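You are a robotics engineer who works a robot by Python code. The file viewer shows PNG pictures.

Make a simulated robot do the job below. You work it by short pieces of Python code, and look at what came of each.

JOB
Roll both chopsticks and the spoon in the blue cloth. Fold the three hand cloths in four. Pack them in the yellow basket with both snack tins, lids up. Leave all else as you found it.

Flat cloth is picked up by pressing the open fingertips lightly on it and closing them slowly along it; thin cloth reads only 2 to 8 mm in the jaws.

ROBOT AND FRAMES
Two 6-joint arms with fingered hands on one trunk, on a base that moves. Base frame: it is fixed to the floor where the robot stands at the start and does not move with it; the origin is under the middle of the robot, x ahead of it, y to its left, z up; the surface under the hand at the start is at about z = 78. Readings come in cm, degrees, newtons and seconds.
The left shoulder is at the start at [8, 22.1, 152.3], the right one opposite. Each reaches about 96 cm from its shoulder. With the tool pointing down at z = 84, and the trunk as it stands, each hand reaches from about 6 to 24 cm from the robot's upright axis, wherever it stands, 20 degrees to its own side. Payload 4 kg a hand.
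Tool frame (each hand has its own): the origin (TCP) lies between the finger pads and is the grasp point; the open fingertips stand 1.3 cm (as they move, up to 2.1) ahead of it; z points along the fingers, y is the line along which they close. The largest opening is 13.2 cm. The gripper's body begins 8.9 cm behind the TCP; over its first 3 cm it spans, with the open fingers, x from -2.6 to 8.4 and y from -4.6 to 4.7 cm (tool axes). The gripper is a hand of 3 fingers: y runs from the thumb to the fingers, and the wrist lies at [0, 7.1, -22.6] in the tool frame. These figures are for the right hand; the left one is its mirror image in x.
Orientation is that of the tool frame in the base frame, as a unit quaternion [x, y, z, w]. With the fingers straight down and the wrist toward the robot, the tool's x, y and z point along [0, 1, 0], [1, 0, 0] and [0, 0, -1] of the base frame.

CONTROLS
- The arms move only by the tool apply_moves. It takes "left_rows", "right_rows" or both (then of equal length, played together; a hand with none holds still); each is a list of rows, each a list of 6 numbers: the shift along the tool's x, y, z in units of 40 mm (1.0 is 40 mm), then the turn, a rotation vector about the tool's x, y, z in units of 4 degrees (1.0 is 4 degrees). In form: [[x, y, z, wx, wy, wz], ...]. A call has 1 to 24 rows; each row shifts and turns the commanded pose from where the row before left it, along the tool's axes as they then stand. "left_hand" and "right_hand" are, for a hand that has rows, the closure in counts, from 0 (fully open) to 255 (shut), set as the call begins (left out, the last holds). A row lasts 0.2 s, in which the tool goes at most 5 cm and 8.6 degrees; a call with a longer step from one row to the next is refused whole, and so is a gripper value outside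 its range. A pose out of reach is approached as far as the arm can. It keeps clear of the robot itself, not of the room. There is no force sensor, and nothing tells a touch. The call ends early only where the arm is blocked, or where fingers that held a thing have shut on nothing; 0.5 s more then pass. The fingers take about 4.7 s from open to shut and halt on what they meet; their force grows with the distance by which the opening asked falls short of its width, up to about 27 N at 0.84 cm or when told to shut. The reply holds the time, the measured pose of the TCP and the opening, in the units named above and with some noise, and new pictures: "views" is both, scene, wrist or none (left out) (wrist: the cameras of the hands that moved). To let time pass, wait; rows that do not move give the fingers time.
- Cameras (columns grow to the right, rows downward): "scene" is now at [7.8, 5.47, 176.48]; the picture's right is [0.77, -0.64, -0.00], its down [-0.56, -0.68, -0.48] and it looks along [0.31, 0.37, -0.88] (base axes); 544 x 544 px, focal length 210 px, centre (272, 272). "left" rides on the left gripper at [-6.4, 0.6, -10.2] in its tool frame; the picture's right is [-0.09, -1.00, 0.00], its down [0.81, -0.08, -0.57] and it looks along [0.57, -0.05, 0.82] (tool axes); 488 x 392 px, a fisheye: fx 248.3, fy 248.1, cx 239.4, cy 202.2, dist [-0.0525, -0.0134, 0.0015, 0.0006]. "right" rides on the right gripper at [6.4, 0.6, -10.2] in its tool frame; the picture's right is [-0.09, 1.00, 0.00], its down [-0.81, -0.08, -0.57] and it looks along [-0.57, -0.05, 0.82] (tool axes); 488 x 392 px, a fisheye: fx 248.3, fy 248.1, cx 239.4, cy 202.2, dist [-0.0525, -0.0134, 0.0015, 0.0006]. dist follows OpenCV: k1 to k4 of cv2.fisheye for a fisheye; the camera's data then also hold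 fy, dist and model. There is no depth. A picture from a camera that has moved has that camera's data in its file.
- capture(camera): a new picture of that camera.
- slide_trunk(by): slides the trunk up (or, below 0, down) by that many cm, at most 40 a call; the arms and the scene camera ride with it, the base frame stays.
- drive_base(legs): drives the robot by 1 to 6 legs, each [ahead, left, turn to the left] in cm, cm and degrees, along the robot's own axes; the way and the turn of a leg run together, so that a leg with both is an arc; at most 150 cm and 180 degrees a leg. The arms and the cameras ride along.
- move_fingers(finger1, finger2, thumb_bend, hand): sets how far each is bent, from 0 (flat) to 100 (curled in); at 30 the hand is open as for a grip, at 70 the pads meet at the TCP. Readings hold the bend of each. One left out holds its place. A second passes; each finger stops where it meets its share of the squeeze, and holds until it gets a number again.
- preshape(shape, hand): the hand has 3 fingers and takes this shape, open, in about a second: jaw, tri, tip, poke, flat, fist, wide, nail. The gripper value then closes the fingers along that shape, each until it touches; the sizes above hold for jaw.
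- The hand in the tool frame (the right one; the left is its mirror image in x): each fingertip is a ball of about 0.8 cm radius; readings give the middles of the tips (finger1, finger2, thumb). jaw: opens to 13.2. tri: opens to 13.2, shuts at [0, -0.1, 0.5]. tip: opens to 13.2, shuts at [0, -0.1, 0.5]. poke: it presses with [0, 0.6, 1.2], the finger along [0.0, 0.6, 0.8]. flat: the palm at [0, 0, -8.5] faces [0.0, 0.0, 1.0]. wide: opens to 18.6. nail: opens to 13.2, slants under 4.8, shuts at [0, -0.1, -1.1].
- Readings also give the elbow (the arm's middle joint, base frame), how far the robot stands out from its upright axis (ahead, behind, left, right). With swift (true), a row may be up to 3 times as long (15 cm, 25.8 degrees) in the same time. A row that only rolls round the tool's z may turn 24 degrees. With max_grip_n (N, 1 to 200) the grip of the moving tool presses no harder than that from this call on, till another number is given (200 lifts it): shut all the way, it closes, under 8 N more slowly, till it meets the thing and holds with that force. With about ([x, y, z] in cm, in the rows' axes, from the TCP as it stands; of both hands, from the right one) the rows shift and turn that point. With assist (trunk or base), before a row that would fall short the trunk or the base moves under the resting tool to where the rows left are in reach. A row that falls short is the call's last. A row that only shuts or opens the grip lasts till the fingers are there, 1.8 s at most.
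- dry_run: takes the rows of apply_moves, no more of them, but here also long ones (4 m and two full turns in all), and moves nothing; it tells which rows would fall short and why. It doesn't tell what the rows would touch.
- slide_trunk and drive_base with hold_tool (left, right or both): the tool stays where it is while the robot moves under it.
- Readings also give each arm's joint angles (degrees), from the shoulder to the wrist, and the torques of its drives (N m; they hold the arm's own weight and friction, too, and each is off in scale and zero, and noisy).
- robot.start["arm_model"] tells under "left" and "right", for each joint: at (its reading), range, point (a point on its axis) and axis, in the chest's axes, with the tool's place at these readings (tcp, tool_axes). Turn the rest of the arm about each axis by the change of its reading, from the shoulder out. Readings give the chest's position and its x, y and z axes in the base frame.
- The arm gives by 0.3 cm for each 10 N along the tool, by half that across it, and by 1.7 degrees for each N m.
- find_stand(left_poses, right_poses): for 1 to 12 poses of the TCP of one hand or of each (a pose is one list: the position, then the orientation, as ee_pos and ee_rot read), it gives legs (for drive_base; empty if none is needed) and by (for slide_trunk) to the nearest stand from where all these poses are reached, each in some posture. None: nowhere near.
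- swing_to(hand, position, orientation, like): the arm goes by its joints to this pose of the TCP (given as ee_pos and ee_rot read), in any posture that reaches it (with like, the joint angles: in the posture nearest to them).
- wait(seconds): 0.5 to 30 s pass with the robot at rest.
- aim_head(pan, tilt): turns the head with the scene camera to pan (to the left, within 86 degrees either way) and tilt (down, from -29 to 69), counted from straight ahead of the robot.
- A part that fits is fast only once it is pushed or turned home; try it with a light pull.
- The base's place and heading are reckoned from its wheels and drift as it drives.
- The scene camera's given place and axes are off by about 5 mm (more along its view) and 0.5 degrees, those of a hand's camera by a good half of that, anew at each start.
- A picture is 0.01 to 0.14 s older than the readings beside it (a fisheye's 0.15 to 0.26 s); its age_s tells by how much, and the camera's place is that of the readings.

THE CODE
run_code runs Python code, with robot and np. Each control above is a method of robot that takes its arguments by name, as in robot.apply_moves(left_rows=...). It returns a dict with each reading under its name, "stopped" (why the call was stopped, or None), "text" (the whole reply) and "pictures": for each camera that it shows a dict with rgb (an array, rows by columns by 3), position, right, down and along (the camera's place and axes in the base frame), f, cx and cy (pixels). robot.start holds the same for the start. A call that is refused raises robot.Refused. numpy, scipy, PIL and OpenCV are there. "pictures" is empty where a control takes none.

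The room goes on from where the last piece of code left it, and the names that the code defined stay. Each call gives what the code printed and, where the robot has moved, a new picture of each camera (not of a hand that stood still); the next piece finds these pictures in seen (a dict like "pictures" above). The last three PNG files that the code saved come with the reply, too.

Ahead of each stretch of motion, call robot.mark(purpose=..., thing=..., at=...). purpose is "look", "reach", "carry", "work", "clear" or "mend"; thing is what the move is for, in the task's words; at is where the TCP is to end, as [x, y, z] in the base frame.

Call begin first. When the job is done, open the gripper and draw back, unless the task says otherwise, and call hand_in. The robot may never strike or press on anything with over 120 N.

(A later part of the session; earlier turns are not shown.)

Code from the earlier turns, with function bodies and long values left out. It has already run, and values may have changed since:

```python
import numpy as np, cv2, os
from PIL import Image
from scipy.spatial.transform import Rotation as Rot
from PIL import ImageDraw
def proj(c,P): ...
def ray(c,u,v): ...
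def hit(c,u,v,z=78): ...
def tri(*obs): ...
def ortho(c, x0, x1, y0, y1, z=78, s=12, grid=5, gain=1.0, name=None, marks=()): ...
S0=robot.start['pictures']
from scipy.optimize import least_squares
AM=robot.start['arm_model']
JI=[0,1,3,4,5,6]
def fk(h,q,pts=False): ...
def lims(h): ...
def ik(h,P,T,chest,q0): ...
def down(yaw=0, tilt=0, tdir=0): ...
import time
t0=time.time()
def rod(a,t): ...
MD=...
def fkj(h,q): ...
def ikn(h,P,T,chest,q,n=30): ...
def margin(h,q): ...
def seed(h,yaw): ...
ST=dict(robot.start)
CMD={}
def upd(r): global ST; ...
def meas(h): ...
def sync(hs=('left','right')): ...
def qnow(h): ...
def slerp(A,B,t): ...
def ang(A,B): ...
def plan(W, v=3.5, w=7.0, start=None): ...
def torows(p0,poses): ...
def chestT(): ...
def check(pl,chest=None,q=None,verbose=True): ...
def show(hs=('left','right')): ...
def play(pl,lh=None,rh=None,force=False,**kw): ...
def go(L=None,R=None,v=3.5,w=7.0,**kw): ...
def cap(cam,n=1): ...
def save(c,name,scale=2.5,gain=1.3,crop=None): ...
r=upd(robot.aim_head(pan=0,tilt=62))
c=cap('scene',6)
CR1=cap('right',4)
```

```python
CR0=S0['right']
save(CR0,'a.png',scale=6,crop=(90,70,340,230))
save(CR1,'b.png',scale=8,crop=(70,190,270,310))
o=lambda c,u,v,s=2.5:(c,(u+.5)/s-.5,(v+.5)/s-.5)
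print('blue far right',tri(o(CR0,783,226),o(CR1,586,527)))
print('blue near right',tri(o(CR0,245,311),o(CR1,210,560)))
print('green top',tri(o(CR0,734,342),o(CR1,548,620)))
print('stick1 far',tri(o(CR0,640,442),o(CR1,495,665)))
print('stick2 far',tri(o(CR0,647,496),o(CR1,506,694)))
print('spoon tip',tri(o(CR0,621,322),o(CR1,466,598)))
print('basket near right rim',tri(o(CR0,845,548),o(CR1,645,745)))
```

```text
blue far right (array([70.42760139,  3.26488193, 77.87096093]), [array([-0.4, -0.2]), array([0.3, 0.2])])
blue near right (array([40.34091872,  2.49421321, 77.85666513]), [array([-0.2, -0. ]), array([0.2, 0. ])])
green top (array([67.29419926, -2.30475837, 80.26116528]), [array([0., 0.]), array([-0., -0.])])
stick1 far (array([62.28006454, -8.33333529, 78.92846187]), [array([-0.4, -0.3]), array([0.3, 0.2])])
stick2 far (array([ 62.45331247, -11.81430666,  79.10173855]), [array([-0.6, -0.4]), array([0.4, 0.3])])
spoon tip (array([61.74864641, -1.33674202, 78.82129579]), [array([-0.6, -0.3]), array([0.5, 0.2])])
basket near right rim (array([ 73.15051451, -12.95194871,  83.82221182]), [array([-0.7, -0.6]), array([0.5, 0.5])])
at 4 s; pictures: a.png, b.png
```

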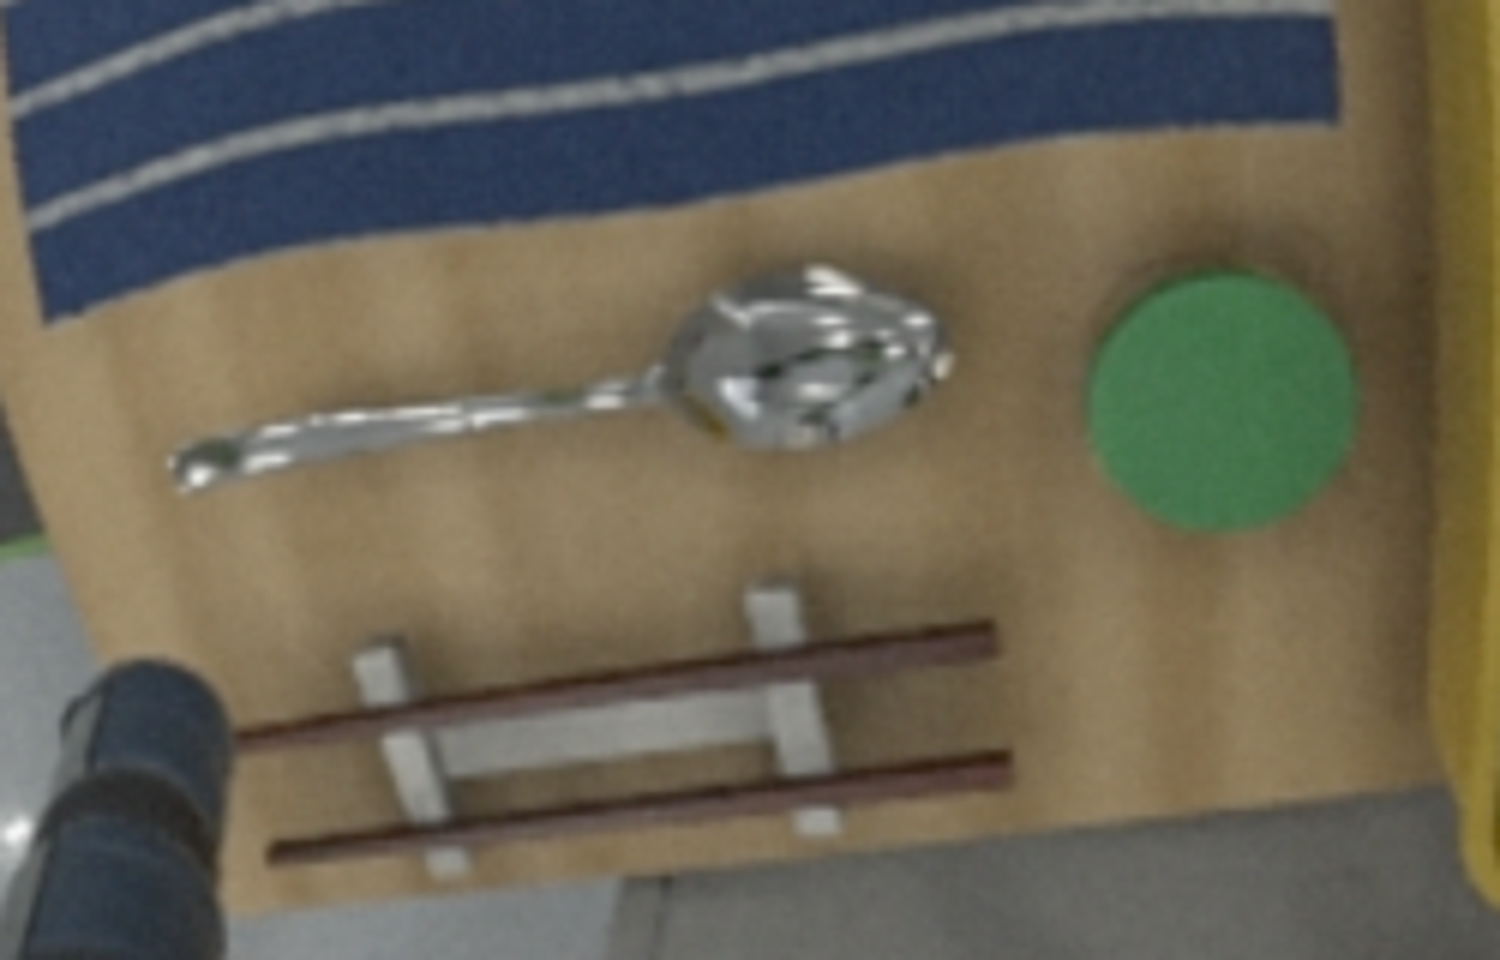

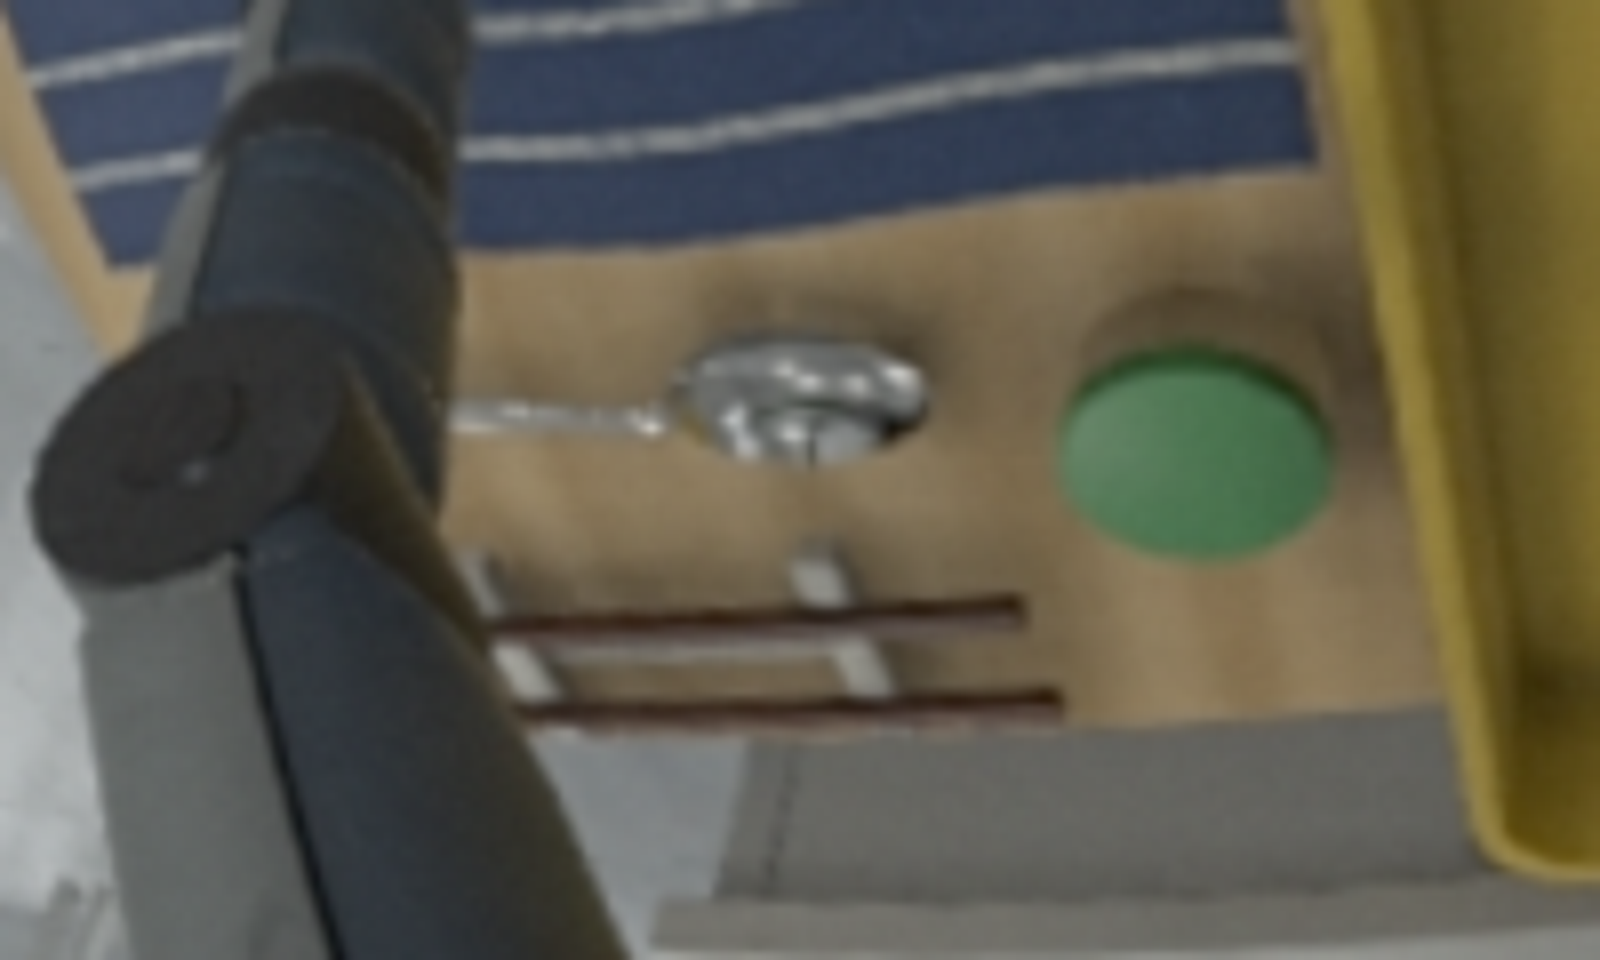

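```python
cnt=lambda o: int(round(255*(1-o/13.2)))
pl=plan({'right':[([64,8,93],down(45,12,200)),([53,-1.5,86],down(90))]},v=3.0,w=6.5)
check(pl)
d=robot.dry_run(right_rows=torows(CMD['right'],pl['right'])); print(d['text'])
```

```text
check right 16 rows; margins [ 85.  61.  35. 125. -11.  97.] err 0.01 max dq 10 end q [-16.  -5.  91. -39. -97. -75.]
right hand would fall short: row 1, 2, 3, 4, 5, 6, 7, 8, 9, 10, 11, 12, 13, 14, 15 (row 1: joint 5 at its end (1 is at the shoulder); short by 1.8 cm and 5.0 degrees; another posture of the arm reaches the last pose; with assist the robot looks for a place from which the rows are in reach)
right fingertips at the last pose, as now bent (base frame): [[51.6, 5.7, 85.6], [54.0, 5.7, 85.6], [52.8, -9.2, 85.7]]
at 4 s; pictures: scene
```

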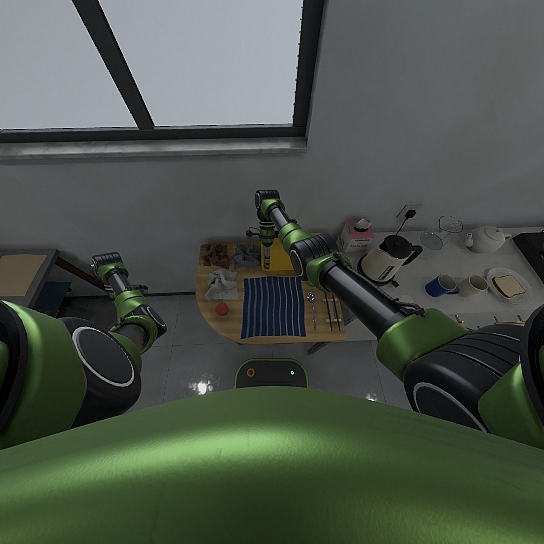

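```python
for wp in ([([68,14,95],down(10,22,200)),([60,4,90],down(55,22,210)),([53,-1.5,86],down(90))],
           [([68,14,94],down(10,25,200)),([60,4,89],down(60,20,220)),([53,-1.5,86],down(90))],
           [([66,11,92],down(20,30,205)),([53,-1.5,86],down(90))],
           [([68,13,93],down(15,26,205)),([53,-1.5,86],down(90))]):
    pl=plan({'right':wp},v=3.0,w=7); check(pl)
    d=robot.dry_run(right_rows=torows(CMD['right'],pl['right'])); print(d['text'][:200])
```

```text
check right 17 rows; margins [ 86.  61.  46. 125.  -5.  97.] err 0.01 max dq 20 end q [-16.  -5.  91. -39. -97. -75.]
right hand would fall short: row 1, 2, 3, 4, 5, 6, 7, 8, 9, 10, 11, 12 (row 1: joint 5 at its end (1 is at the shoulder); short by 2.1 cm and 6.0 degrees; another posture of the arm reaches the last p
 check right 18 rows; margins [ 86.  61.  47. 125.  -4.  97.] err 0.01 max dq 21 end q [-16.  -5.  91. -39. -97. -75.]
right hand would fall short: row 1, 2, 3, 4, 5, 6, 7, 8, 9, 10, 11, 12, 14, 18 (row 1: joint 5 at its end (1 is at the shoulder); short by 2.2 cm and 6.0 degrees; another posture of the arm reaches th
 check right 17 rows; margins [ 86.  61.  44. 125.  -5.  97.] err 0.00 max dq 18 end q [-16.  -5.  91. -39. -97. -75.]
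right hand would fall short: row 1, 2, 3, 4, 5, 6, 7, 8, 9, 10, 11, 12, 13, 16 (row 1: joint 5 at its end (1 is at the shoulder); short by 2.1 cm and 6.0 degrees; another posture of the arm reaches th
 check right 17 rows; margins [ 86.  61.  43. 125.  -4.  97.] err 0.00 max dq 17 end q [-16.  -5.  91. -39. -97. -75.]
right hand would fall short: row 1, 2, 3, 4, 5, 6, 7, 8, 9, 10, 11, 12, 13, 14, 16 (row 1: joint 5 at its end (1 is at the shoulder); short by 2.0 cm and 6.0 degrees; another posture of the arm reache
at 4 s; pictures: scene
```

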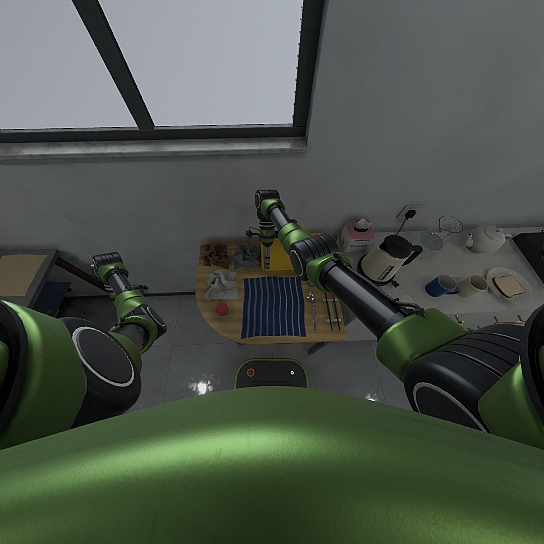

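```python
def fkw(h,q):
    c,A=chestT(); p,t,_,_=fkj(h,q); return c+A@p,A@t
def ikw(h,P,T,q):
    c,A=chestT(); return ikn(h,A.T@(np.array(P,float)-c),A.T@T,[0,0,0],q,n=80)
def jplan(h,P,T,qseed,v=3.5,w=7.5,ease=None,n=None):
    qa=qnow(h); qb,e=ikw(h,P,T,qseed); assert e<.1,e
    ex=np.ones(6) if ease is None else np.array(ease,float)
    Pa,Ta=fkw(h,qa); dP=CMD[h][0]-Pa; dT=Ta.T@CMD[h][1]
    ts=np.linspace(0,1,201); ps=[]
    for t in ts:
        p,r=fkw(h,qa+(qb-qa)*(1-(1-t)**ex)); ps.append((p+dP*(1-t),r@slerp(dT,np.eye(3),t)))
    ps[-1]=(np.array(P,float),T)
    cost=np.r_[0,np.cumsum([max(np.linalg.norm(ps[i+1][0]-ps[i][0])/v,ang(ps[i][1],ps[i+1][1])/w) for i in range(200)])]
    k=n or int(np.ceil(cost[-1])); out=[]
    for j in range(1,k+1):
        s=np.interp(cost[-1]*j/k,cost,np.arange(201)); i=min(int(s),199); f=s-i
        out.append((ps[i][0]*(1-f)+ps[i+1][0]*f,slerp(ps[i][1],ps[i+1][1],f)))
    return out
pl={'right':jplan('right',[53,-1.5,86],down(90),[-16,-5,91,-39,-97,-75],v=3.2)}
print(np.array([p for p,_ in pl['right']]).round(1)); check(pl)
d=robot.dry_run(right_rows=torows(CMD['right'],pl['right'])); print(d['text'][:300])
```

```text
[[72.8 19.  96.1]
 [72.5 17.8 93.9]
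 [71.8 16.5 92. ]
 [70.9 15.1 90.3]
 [69.7 13.6 88.9]
 [68.2 12.1 87.7]
 [66.4 10.4 86.7]
 [64.5  8.6 86. ]
 [62.3  6.7 85.5]
 [60.   4.7 85.2]
 [57.7  2.7 85.2]
 [55.3  0.6 85.5]
 [53.  -1.5 86. ]]
 check right 13 rows; margins [ 86.  61.  26. 125.   3.  97.] err 0.01 max dq 9 end q [-16.  -5.  91. -39. -97. -75.]
every row is in reach
right fingertips at the last pose, as now bent (base frame): [[51.6, 5.7, 85.6], [54.0, 5.7, 85.6], [52.8, -9.2, 85.7]]
at 4 s; pictures: scene
```

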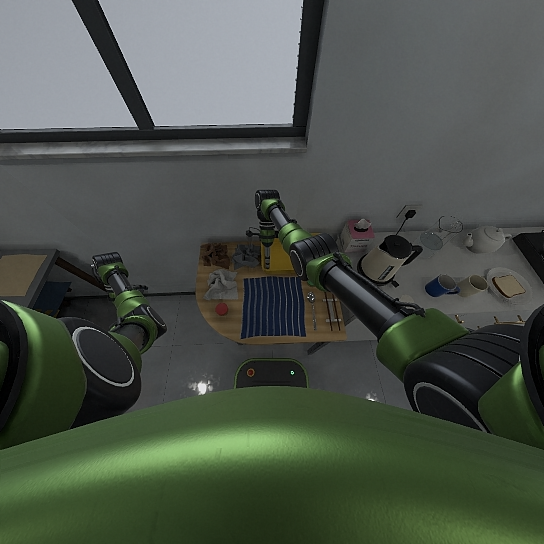

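```python
pl={'right':jplan('right',[53,-1.5,87.5],down(90),[-16,-5,91,-39,-97,-75],v=3.2)}
print([np.round((P+T@np.array([0,7.4,1.3]))[[0,2]],1).tolist() for P,T in pl['right']])
d=robot.dry_run(right_rows=torows(CMD['right'],pl['right'])); print(d['text'][:100])
assert 'every row' in d['text']
robot.mark(purpose='reach',thing='spoon',at=[53,-1.5,87.5])
r=play(pl,rh=cnt(3.0)); show(['right']); print(ST['right_fingertips'],ST['right_bend'],ST['chest position'])
CR2=cap('right',4); save(CR2,'b.png'); ortho(CR2,36,76,-18,15,z=78.9,s=28,gain=1.3,name='a.png',grid=2)
```

```text
[[80.2, 95.3], [79.9, 93.7], [79.0, 92.2], [77.7, 91.0], [76.0, 89.8], [73.9, 88.8], [71.5, 87.9], [68.7, 87.2], [65.7, 86.6], [62.5, 86.1], [59.3, 85.9], [56.1, 86.0], [53.0, 86.2]]
every row is in reach
right fingertips at the last pose, as now bent (base frame): [[51.6, 5.8, 87.1
right pos [52.77 -1.6  87.57] meas-cmd [-0.23 -0.1   0.07] 0.4 deg open 2.9 q [-16.  -6.  95. -39. -99. -77.]
[[1.22, 2.24, 0.49], [-1.15, 2.23, 0.54], [0.0, -2.35, 0.39]] [61.0, 61.0, 61.0] [12.13, 18.5, 152.28]
at 8 s; pictures: scene, right, b.png, a.png
```

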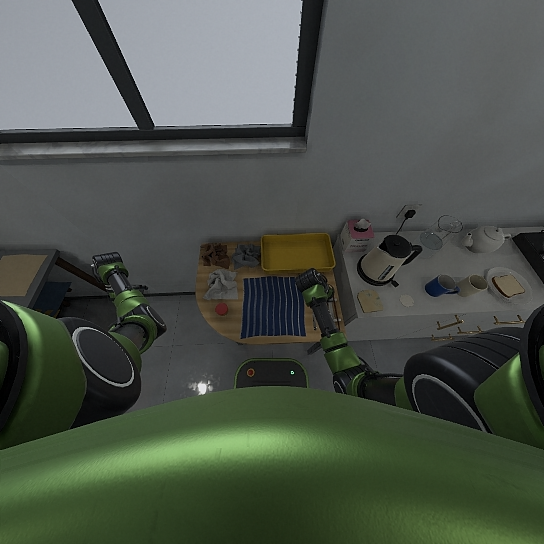

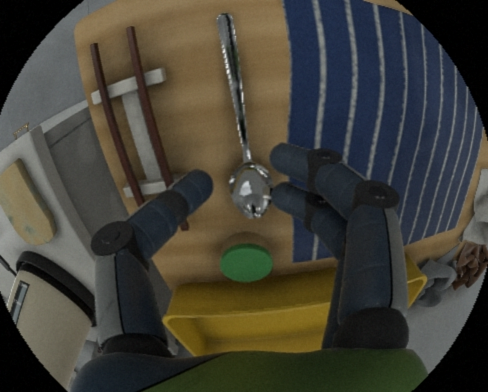

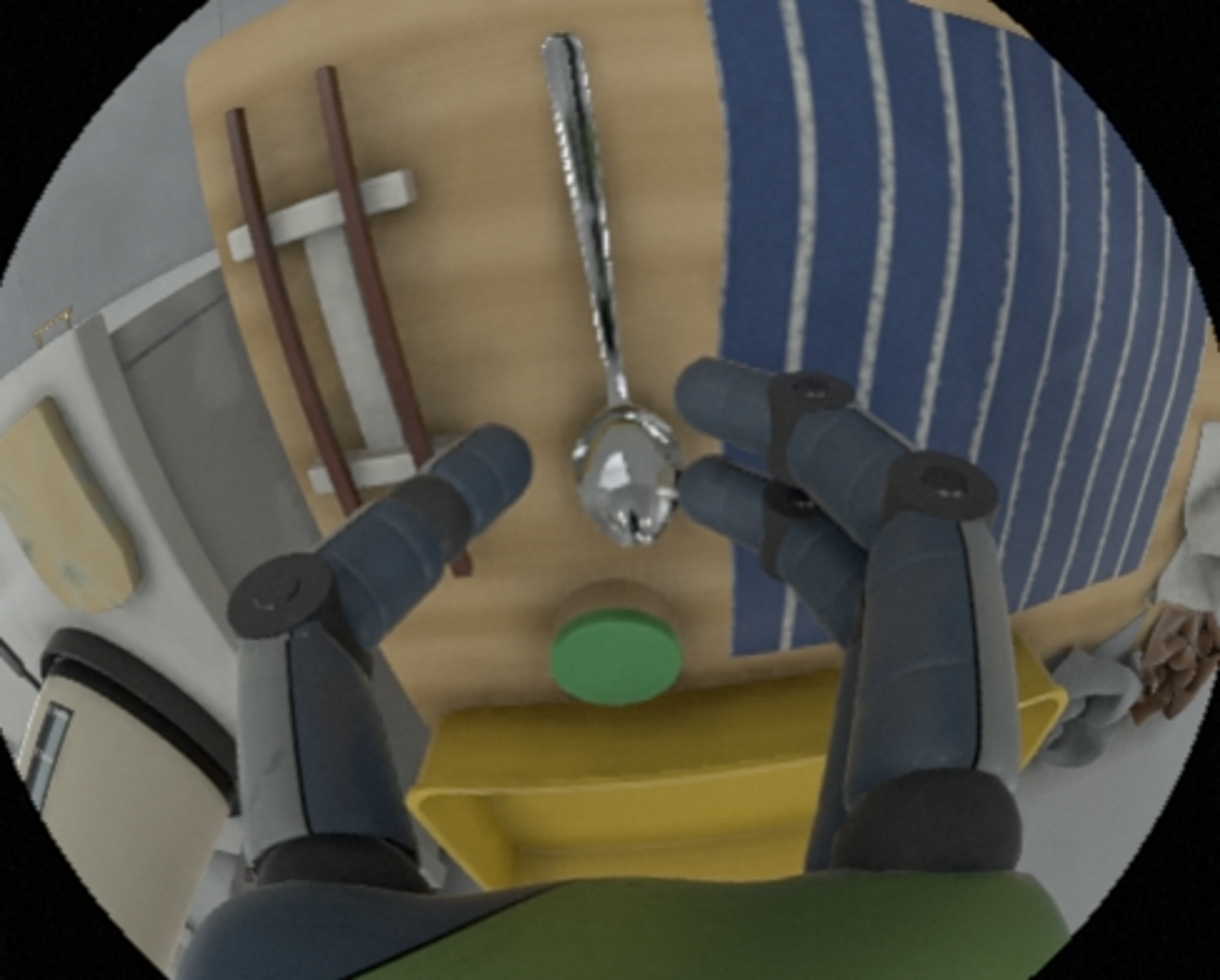

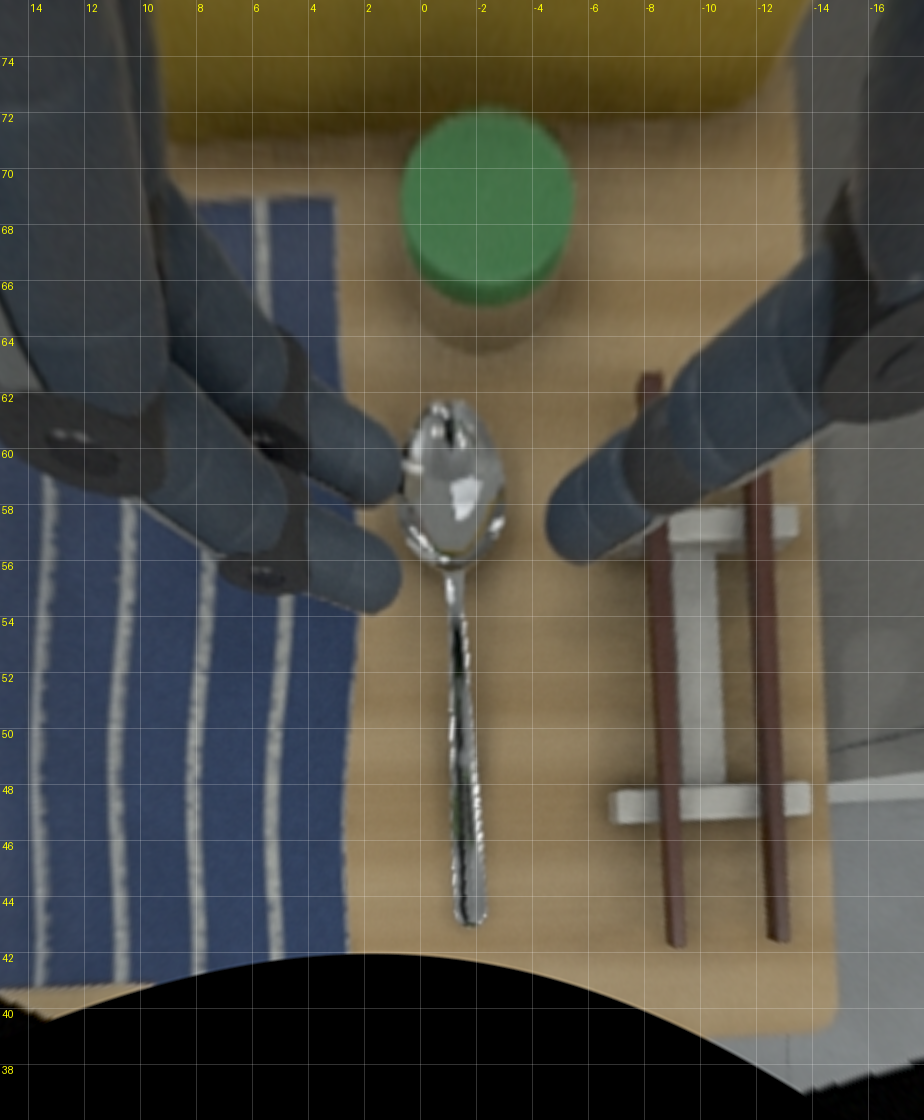

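```python
r=robot.capture(camera='right'); print(r.keys())
o6=lambda u,v:(CR0,90+(u+.5)/6-.5,70+(v+.5)/6-.5)
print('spoon end',tri(o6(175,475),o(CR2,562,35)))
print('spoon neck',tri(o6(665,385),o(CR2,620,405)))
print('spoon tip',tri(o6(950,355),o(CR2,634,545)))
print('stick2 near end',tri(o6(268,855),o(CR2,235,112)))
print('stick1 far end',tri(o6(997,640),o(CR2,462,574)))
print('rest near-left top corner',tri(o6(354,658),o(CR2,403,171)),tri(o6(397,646),o(CR2,409,203)))
print('rest near right',tri(o6(432,876),o(CR2,228,233)))
print('spine corner',tri(o6(452,778),o(CR2,304,240)),tri(o6(772,738),o(CR2,369,448)))
print('blue far right',tri(o(CR0,783,226),o(CR2,732,657)))
save(CR2,'a.png',scale=7,crop=(80,10,200,200))
A=np.array(ortho(CR0,40,64,-16,2,z=78.9,s=35,grid=2)); B=np.array(ortho(CR2,40,64,-16,2,z=78.9,s=35,grid=2))
Image.fromarray(np.hstack([A,B])).save('b.png')
```

```text
dict_keys(['stopped', 'text', 'taken', 'pictures'])
spoon end (array([42.93433742, -1.89628753, 78.06878037]), [array([-0.7, -0.6]), array([-1.5,  1.1])])
spoon neck (array([55.67993385, -1.31067328, 78.8741788 ]), [array([-0.6, -0.9]), array([-1.4,  0.9])])
spoon tip (array([61.73879334, -1.24172557, 78.92138795]), [array([-0.5, -1. ]), array([-1.3,  0.8])])
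stick2 near end (array([ 42.58253119, -12.68485828,  79.14429004]), [array([-0.1, -0.3]), array([-0.6,  0.3])])
stick1 far end (array([62.33306724, -8.17892272, 79.17927655]), [array([-0. , -0.1]), array([-0.1,  0.1])])
rest near-left top corner (array([46.70118947, -7.26990914, 78.55584652]), [array([-0.4, -0.8]), array([-1.5,  1. ])]) (array([47.82369014, -7.28251674, 78.27058513]), [array([-0.3, -0.5]), array([-0.9,  0.6])])
rest near right (array([ 46.95309389, -14.19762254,  78.55676222]), [array([-0. , -0.3]), array([-0.4,  0.2])])
spine corner (array([ 48.18694457, -11.39695328,  78.07653751]), [array([-0.1, -0.5]), array([-0.8,  0.4])]) (array([ 56.6986644 , -10.97121623,  78.09435977]), [array([-0.1, -0.5]), array([-0.7,  0.4])])
blue far right (array([70.47480049,  3.29897035, 77.7359171 ]), [array([-0.4, -0.6]), array([-0.6,  0.4])])
at 8 s; pictures: a.png, b.png
```

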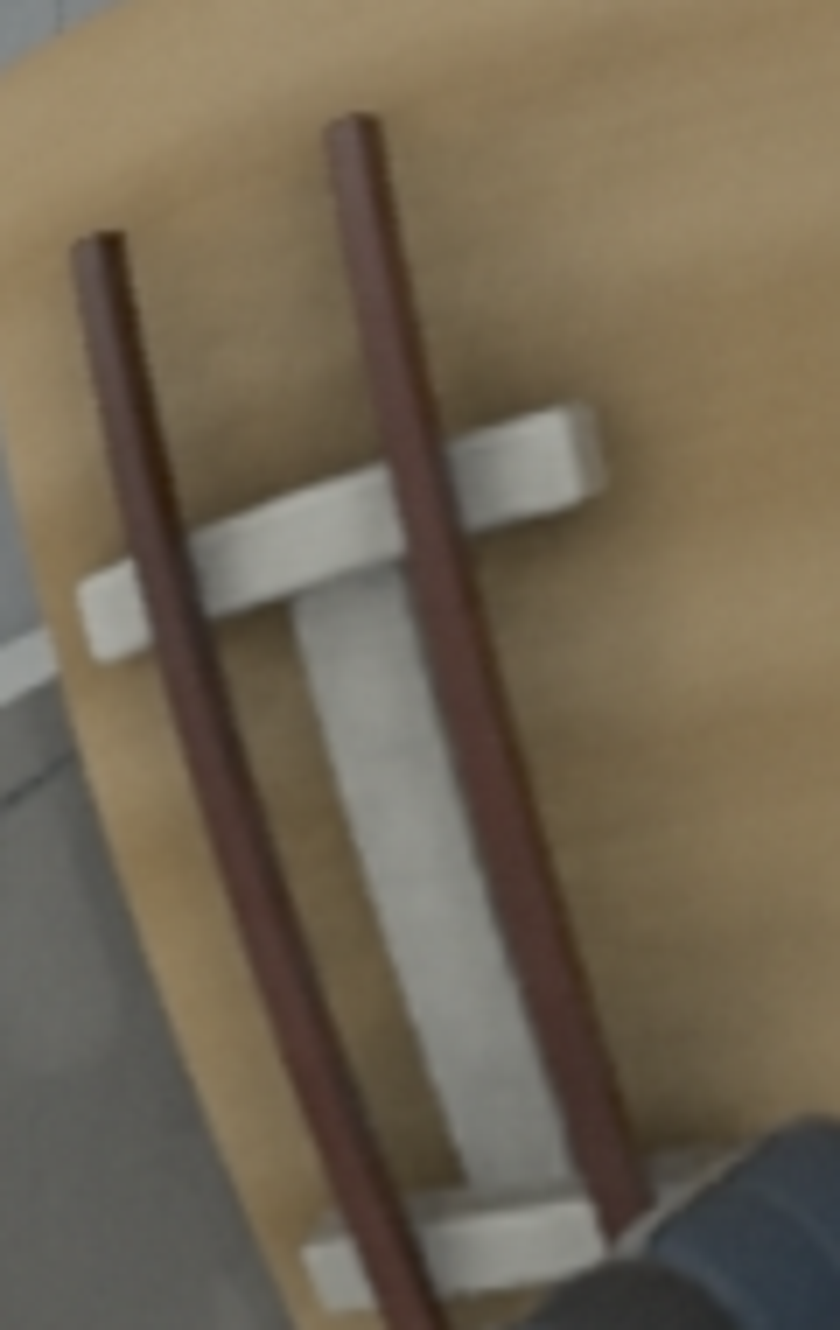

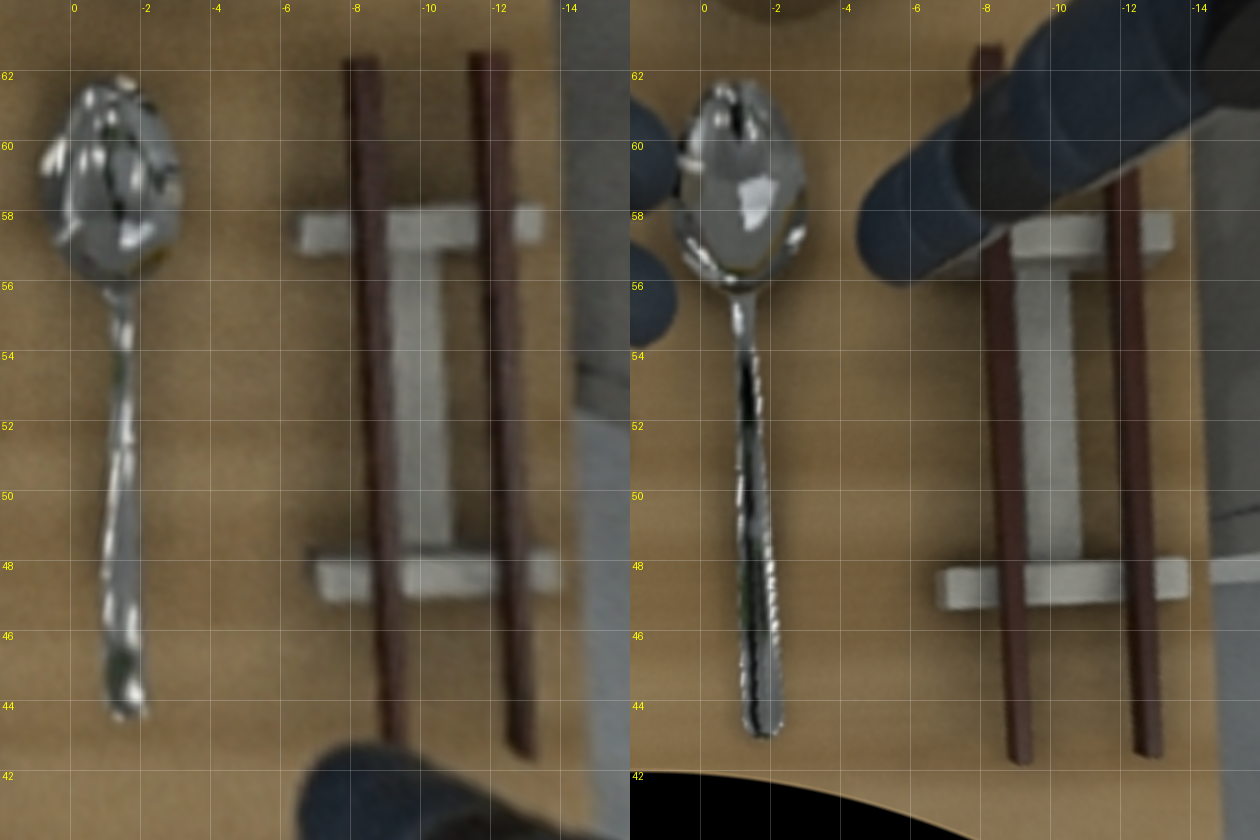

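```python
P,T=meas('right')
im=Image.fromarray(np.clip(CR2['rgb']*1.5,0,255).astype(np.uint8)[110:300,70:420]).resize((1400,760),Image.BICUBIC); D=ImageDraw.Draw(im)
for t in ST['right_fingertips']:
    W=P+T@np.array(t); d=W-CR2['position']; d/=np.linalg.norm(d); a=np.cross(d,[1,0,0]); a/=np.linalg.norm(a); b=np.cross(d,a)
    pts=[proj(CR2,W+.8*(a*np.cos(s)+b*np.sin(s))) for s in np.linspace(0,6.3,40)]
    D.line([((u-70+.5)*4,(v-110+.5)*4) for u,v in pts],fill=(255,0,0))
im.save('a.png')
def tool_hit(c,u,v,x,P,T):
    o_=T.T@(c['position']-P); w=T.T@ray(c,u,v); return (o_+w*(x-o_[0])/w[0]).round(2)
print('thumb mid joint',tool_hit(CR2,113,238,1.1,P,T),'finger distal joint',tool_hit(CR2,325,156,2.1,P,T),'finger mid joint',tool_hit(CR2,377,194,2.3,P,T))
for nm,a,b in (('outer',(235,112),None),('inner',(327,68),(462,574))):
    print(nm,hit(CR2,a[0]/2.5,a[1]/2.5,79.3))
for z in (79.0,):
  for nm,pts in (('outer',[(238,130),(272,285),(300,365),(335,465)]),('inner',[(329,85),(368,280),(395,360),(420,440)])):
    print(nm,[hit(CR2,(u+.5)/2.5-.5,(v+.5)/2.5-.5,z)[:2].round(2).tolist() for u,v in pts])
ortho(CR2,46,58,-15,-5,z=79.0,s=80,gain=1.4,name='b.png',grid=1)
```

```text
thumb mid joint [ 1.1  -4.54 -4.39] finger distal joint [ 2.1   3.69 -1.3 ] finger mid joint [ 2.3   4.49 -4.52]
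outer [ 42.6520367  -12.49504666  79.3       ]
inner [42.39298094 -8.8857372  79.3       ]
outer [[43.29, -12.68], [49.33, -12.48], [52.5, -12.21], [56.73, -12.09]]
inner [[42.95, -9.03], [50.0, -8.82], [52.96, -8.52], [56.12, -8.35]]
at 8 s; pictures: a.png, b.png
```

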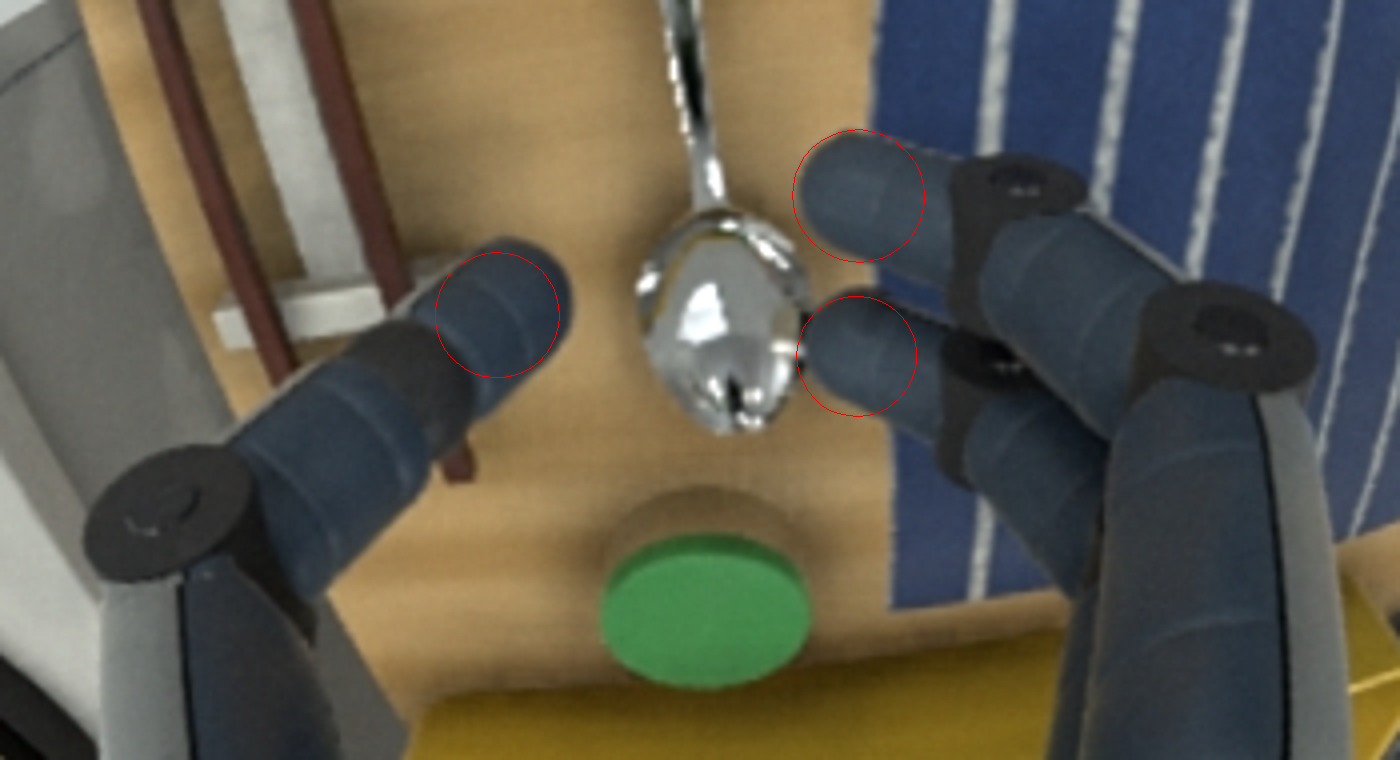

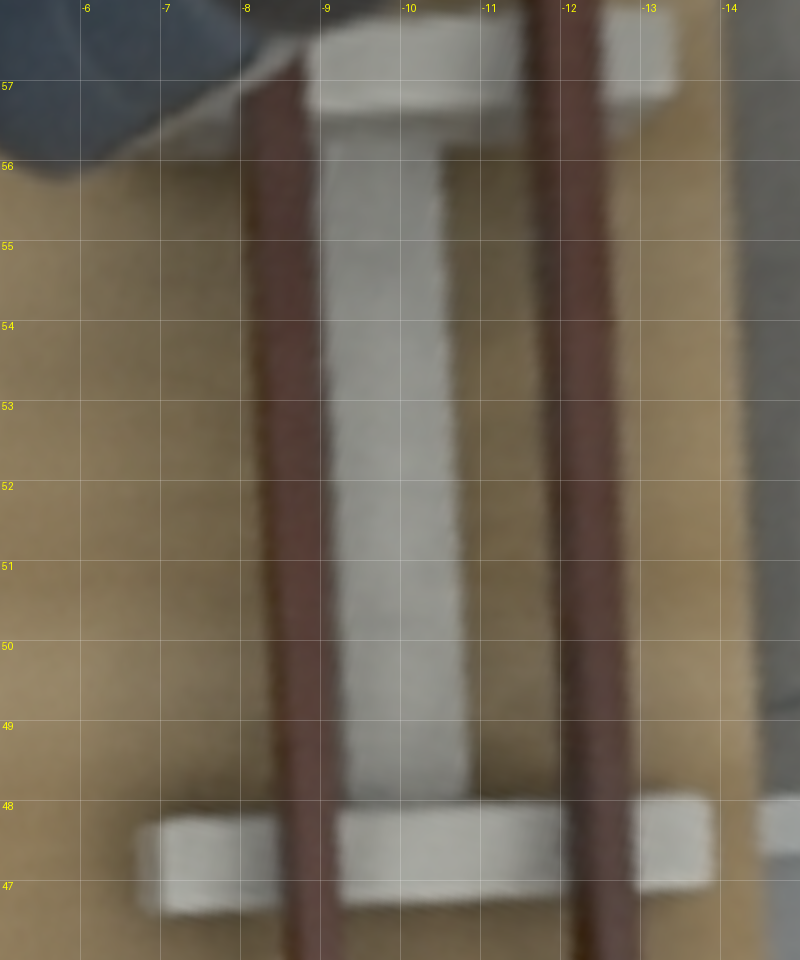

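```python
sync(['right'])
robot.mark(purpose='reach',thing='outer chopstick',at=[52.6,-12.25,79.65])
go(R=[([52.6,-12.25,82.3],down(92.5))],v=2.5,rh=cnt(1.9),max_grip_n=6); show(['right'])
c=cap('right',3); CR3=c
P,T=meas('right')
ortho(c,44,62,-18,-4,z=79.0,s=55,gain=1.4,name='b.png',grid=1,marks=[P+T@np.array(t) for t in ST['right_fingertips']])
```

```text
right pos [ 52.52 -12.34  82.33] meas-cmd [-0.08 -0.09  0.03] 0.4 deg open 1.99 q [  2.  -7.  87. -41. -79. -88.]
at 10 s; pictures: scene, right, b.png
```

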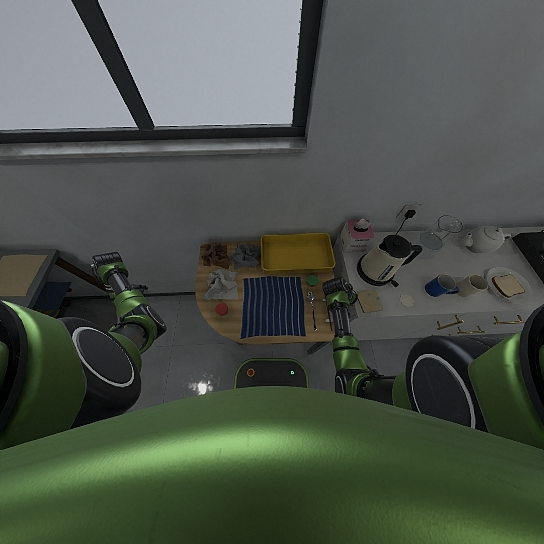

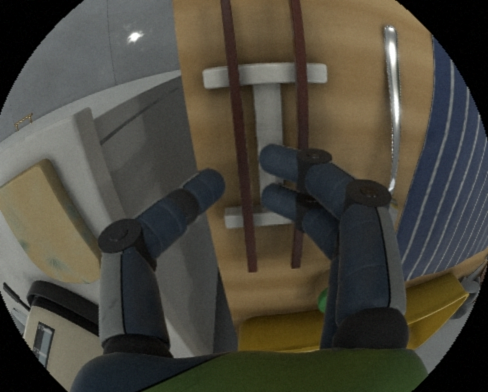

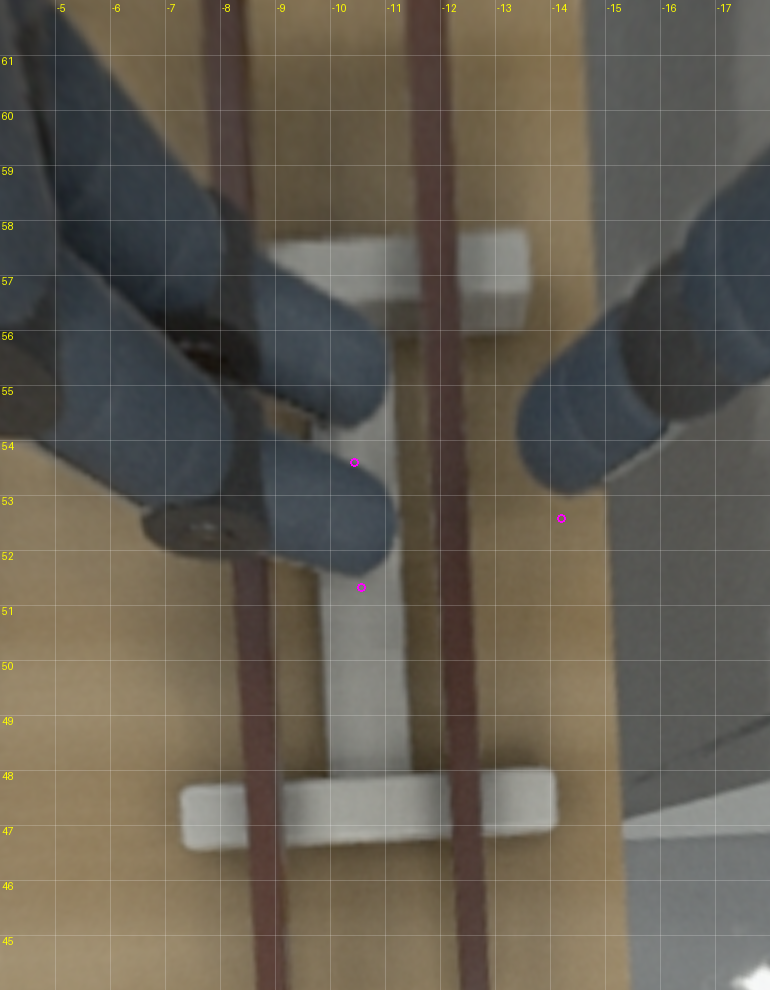

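```python
def hold(n,L=False,R=False,**kw):
    pl={}
    if L: pl['left']=[CMD['left']]*n
    if R: pl['right']=[CMD['right']]*n
    return play(pl,**kw)
go(R=[([52.65,-12.08,79.6],None)],v=1.0); show(['right']); print(ST['right_fingertips'])
hold(1,R=True,rh=255,max_grip_n=6); show(['right']); print(ST['right_fingertips'],ST['clock'])
c=cap('right',2); save(c,'a.png',scale=5,crop=(150,100,370,290))
```

```text
right pos [ 52.61 -12.09  79.9 ] meas-cmd [-0.04 -0.01  0.3 ] 0.4 deg open 2.02 q [  2.  -5.  81. -41. -76. -85.]
[[1.12, 1.6, 0.44], [-1.2, 1.63, 0.44], [0.03, -1.86, 0.43]]
right pos [ 52.69 -12.19  79.74] meas-cmd [ 0.04 -0.11  0.14] 0.4 deg open 0.41 q [  2.  -5.  81. -41. -76. -84.]
[[1.14, 0.97, 0.54], [-1.27, 1.0, 0.38], [-0.01, -1.01, 0.4]] 12.4
at 12 s; pictures: scene, right, a.png
```

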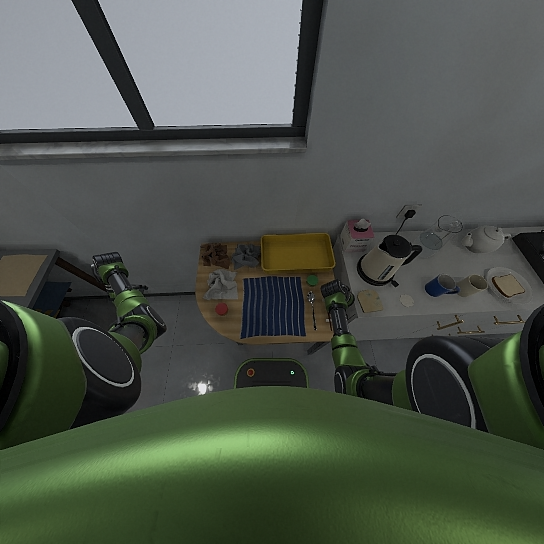

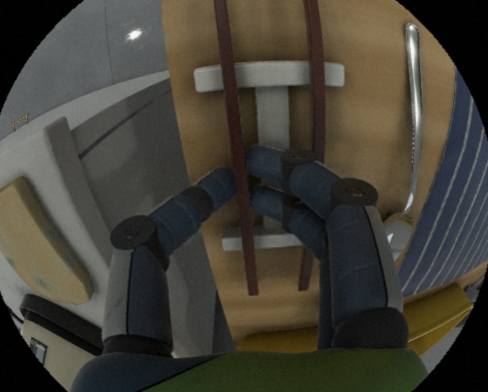

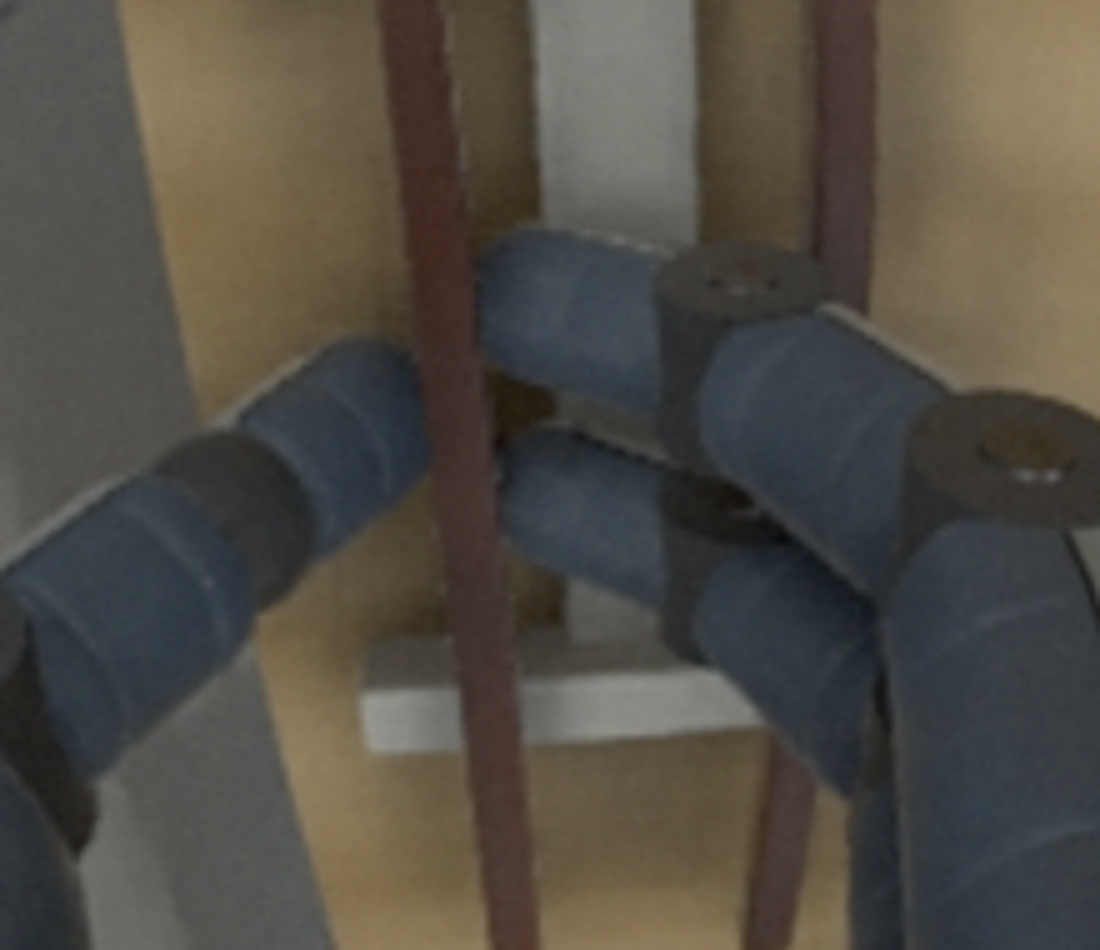

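```python
robot.mark(purpose='carry',thing='chopstick onto the blue cloth',at=[49.1,18.2,79.8])
P=CMD['right'][0]
pl=plan({'right':[(P+[0,0,1.6],None),(P+[0,.5,4],down(96)),([49.3,16.5,83.5],down(176)),([49.1,18.2,81.5],down(180))]},v=[.8,1.5,3,1.5],w=7.5)
check(pl); play(pl); show(['right'])
c=cap('right',3); CR4=c
ortho(c,36,62,0,36,z=78.0,s=30,gain=1.4,name='b.png',grid=2)
```

```text
check right 17 rows; margins [ 62.  53.  53. 123.  36.  51.] err 0.01 max dq 5 end q [ -45.   -8.   86.  -34.  -53. -121.]
right pos [48.96 18.15 81.48] meas-cmd [-0.14 -0.05 -0.02] 0.4 deg open 0.26 q [ -45.   -8.   87.  -34.  -53. -121.]
at 16 s; pictures: scene, right, b.png
```

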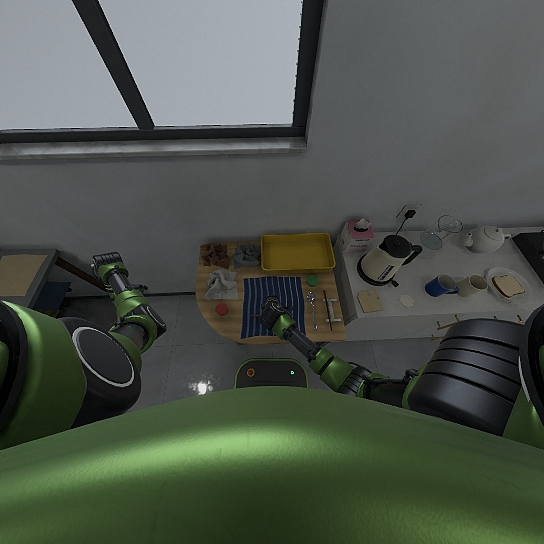

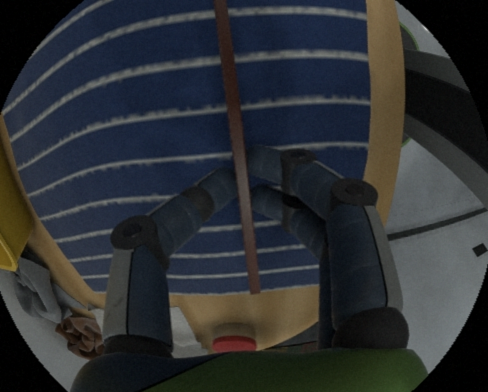

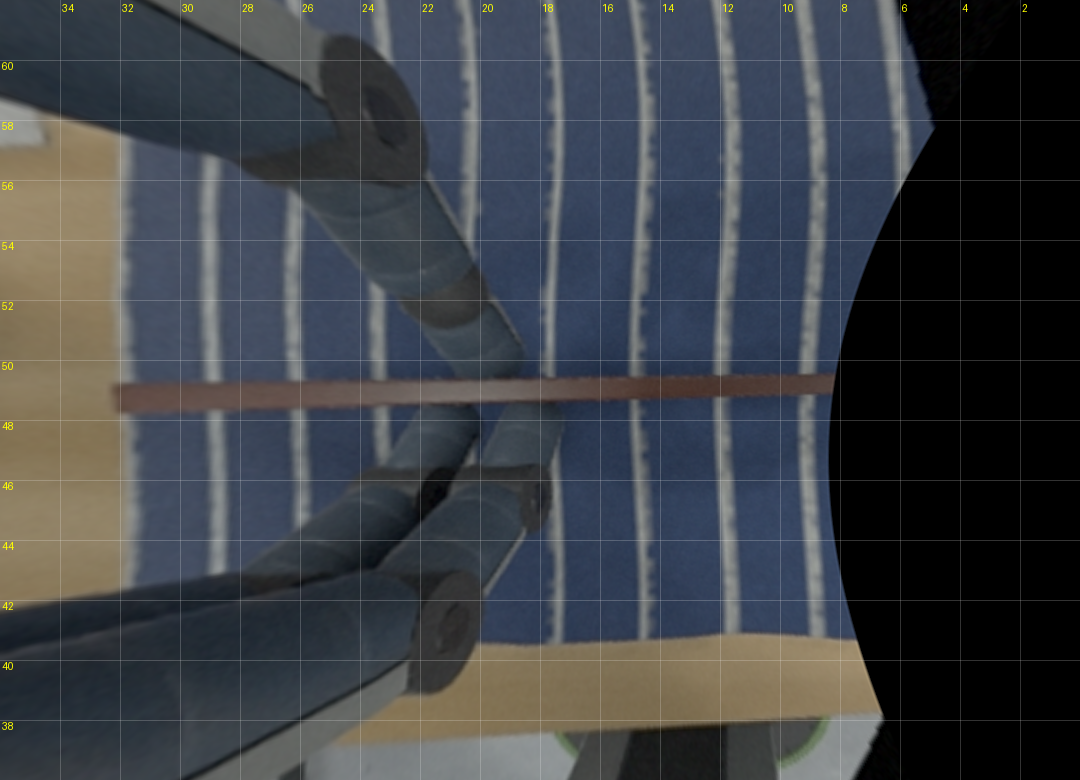

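```python
go(R=[([49.1,17.6,79.55],down(178.7))],v=1.0); show(['right']); print(ST['right_joint torques'])
robot.mark(purpose='clear',thing='chopstick',at=[49.1,17.6,82])
hold(1,R=True,rh=cnt(1.9)); show(['right']); print(ST['right_joint torques'])
robot.mark(purpose='reach',thing='second chopstick',at=[52.6,-8.5,79.6])
go(R=[([49.1,17.4,82.5],None),([52.4,-7,83.2],down(96)),([52.65,-8.5,82],down(92.5))],v=[1.5,3,1.5],w=7.5); show(['right'])
c=cap('right',3); P,T=meas('right')
ortho(c,44,62,-16,-2,z=79.0,s=55,gain=1.4,name='b.png',grid=1,marks=[P+T@np.array(t) for t in ST['right_fingertips']])
ortho(cap('scene',4),35,75,-18,38,s=18,gain=1.5,name='a.png')
```

```text
right pos [48.91 17.55 79.53] meas-cmd [-0.19 -0.05 -0.02] 0.5 deg open 0.26 q [ -45.   -8.   83.  -36.  -51. -117.]
[0.14, 5.02, -1.46, 5.57, -0.44, -0.13, 0.12]
right pos [48.88 17.53 79.5 ] meas-cmd [-0.22 -0.07 -0.05] 0.5 deg open 1.99 q [ -45.   -8.   83.  -36.  -51. -117.]
[0.64, 6.09, -1.51, 6.16, -0.43, -0.16, 0.14]
right pos [52.61 -8.53 82.02] meas-cmd [-0.04 -0.03  0.02] 0.4 deg open 2.02 q [ -4.  -6.  86. -40. -83. -82.]
at 22 s; pictures: scene, right, b.png, a.png
```

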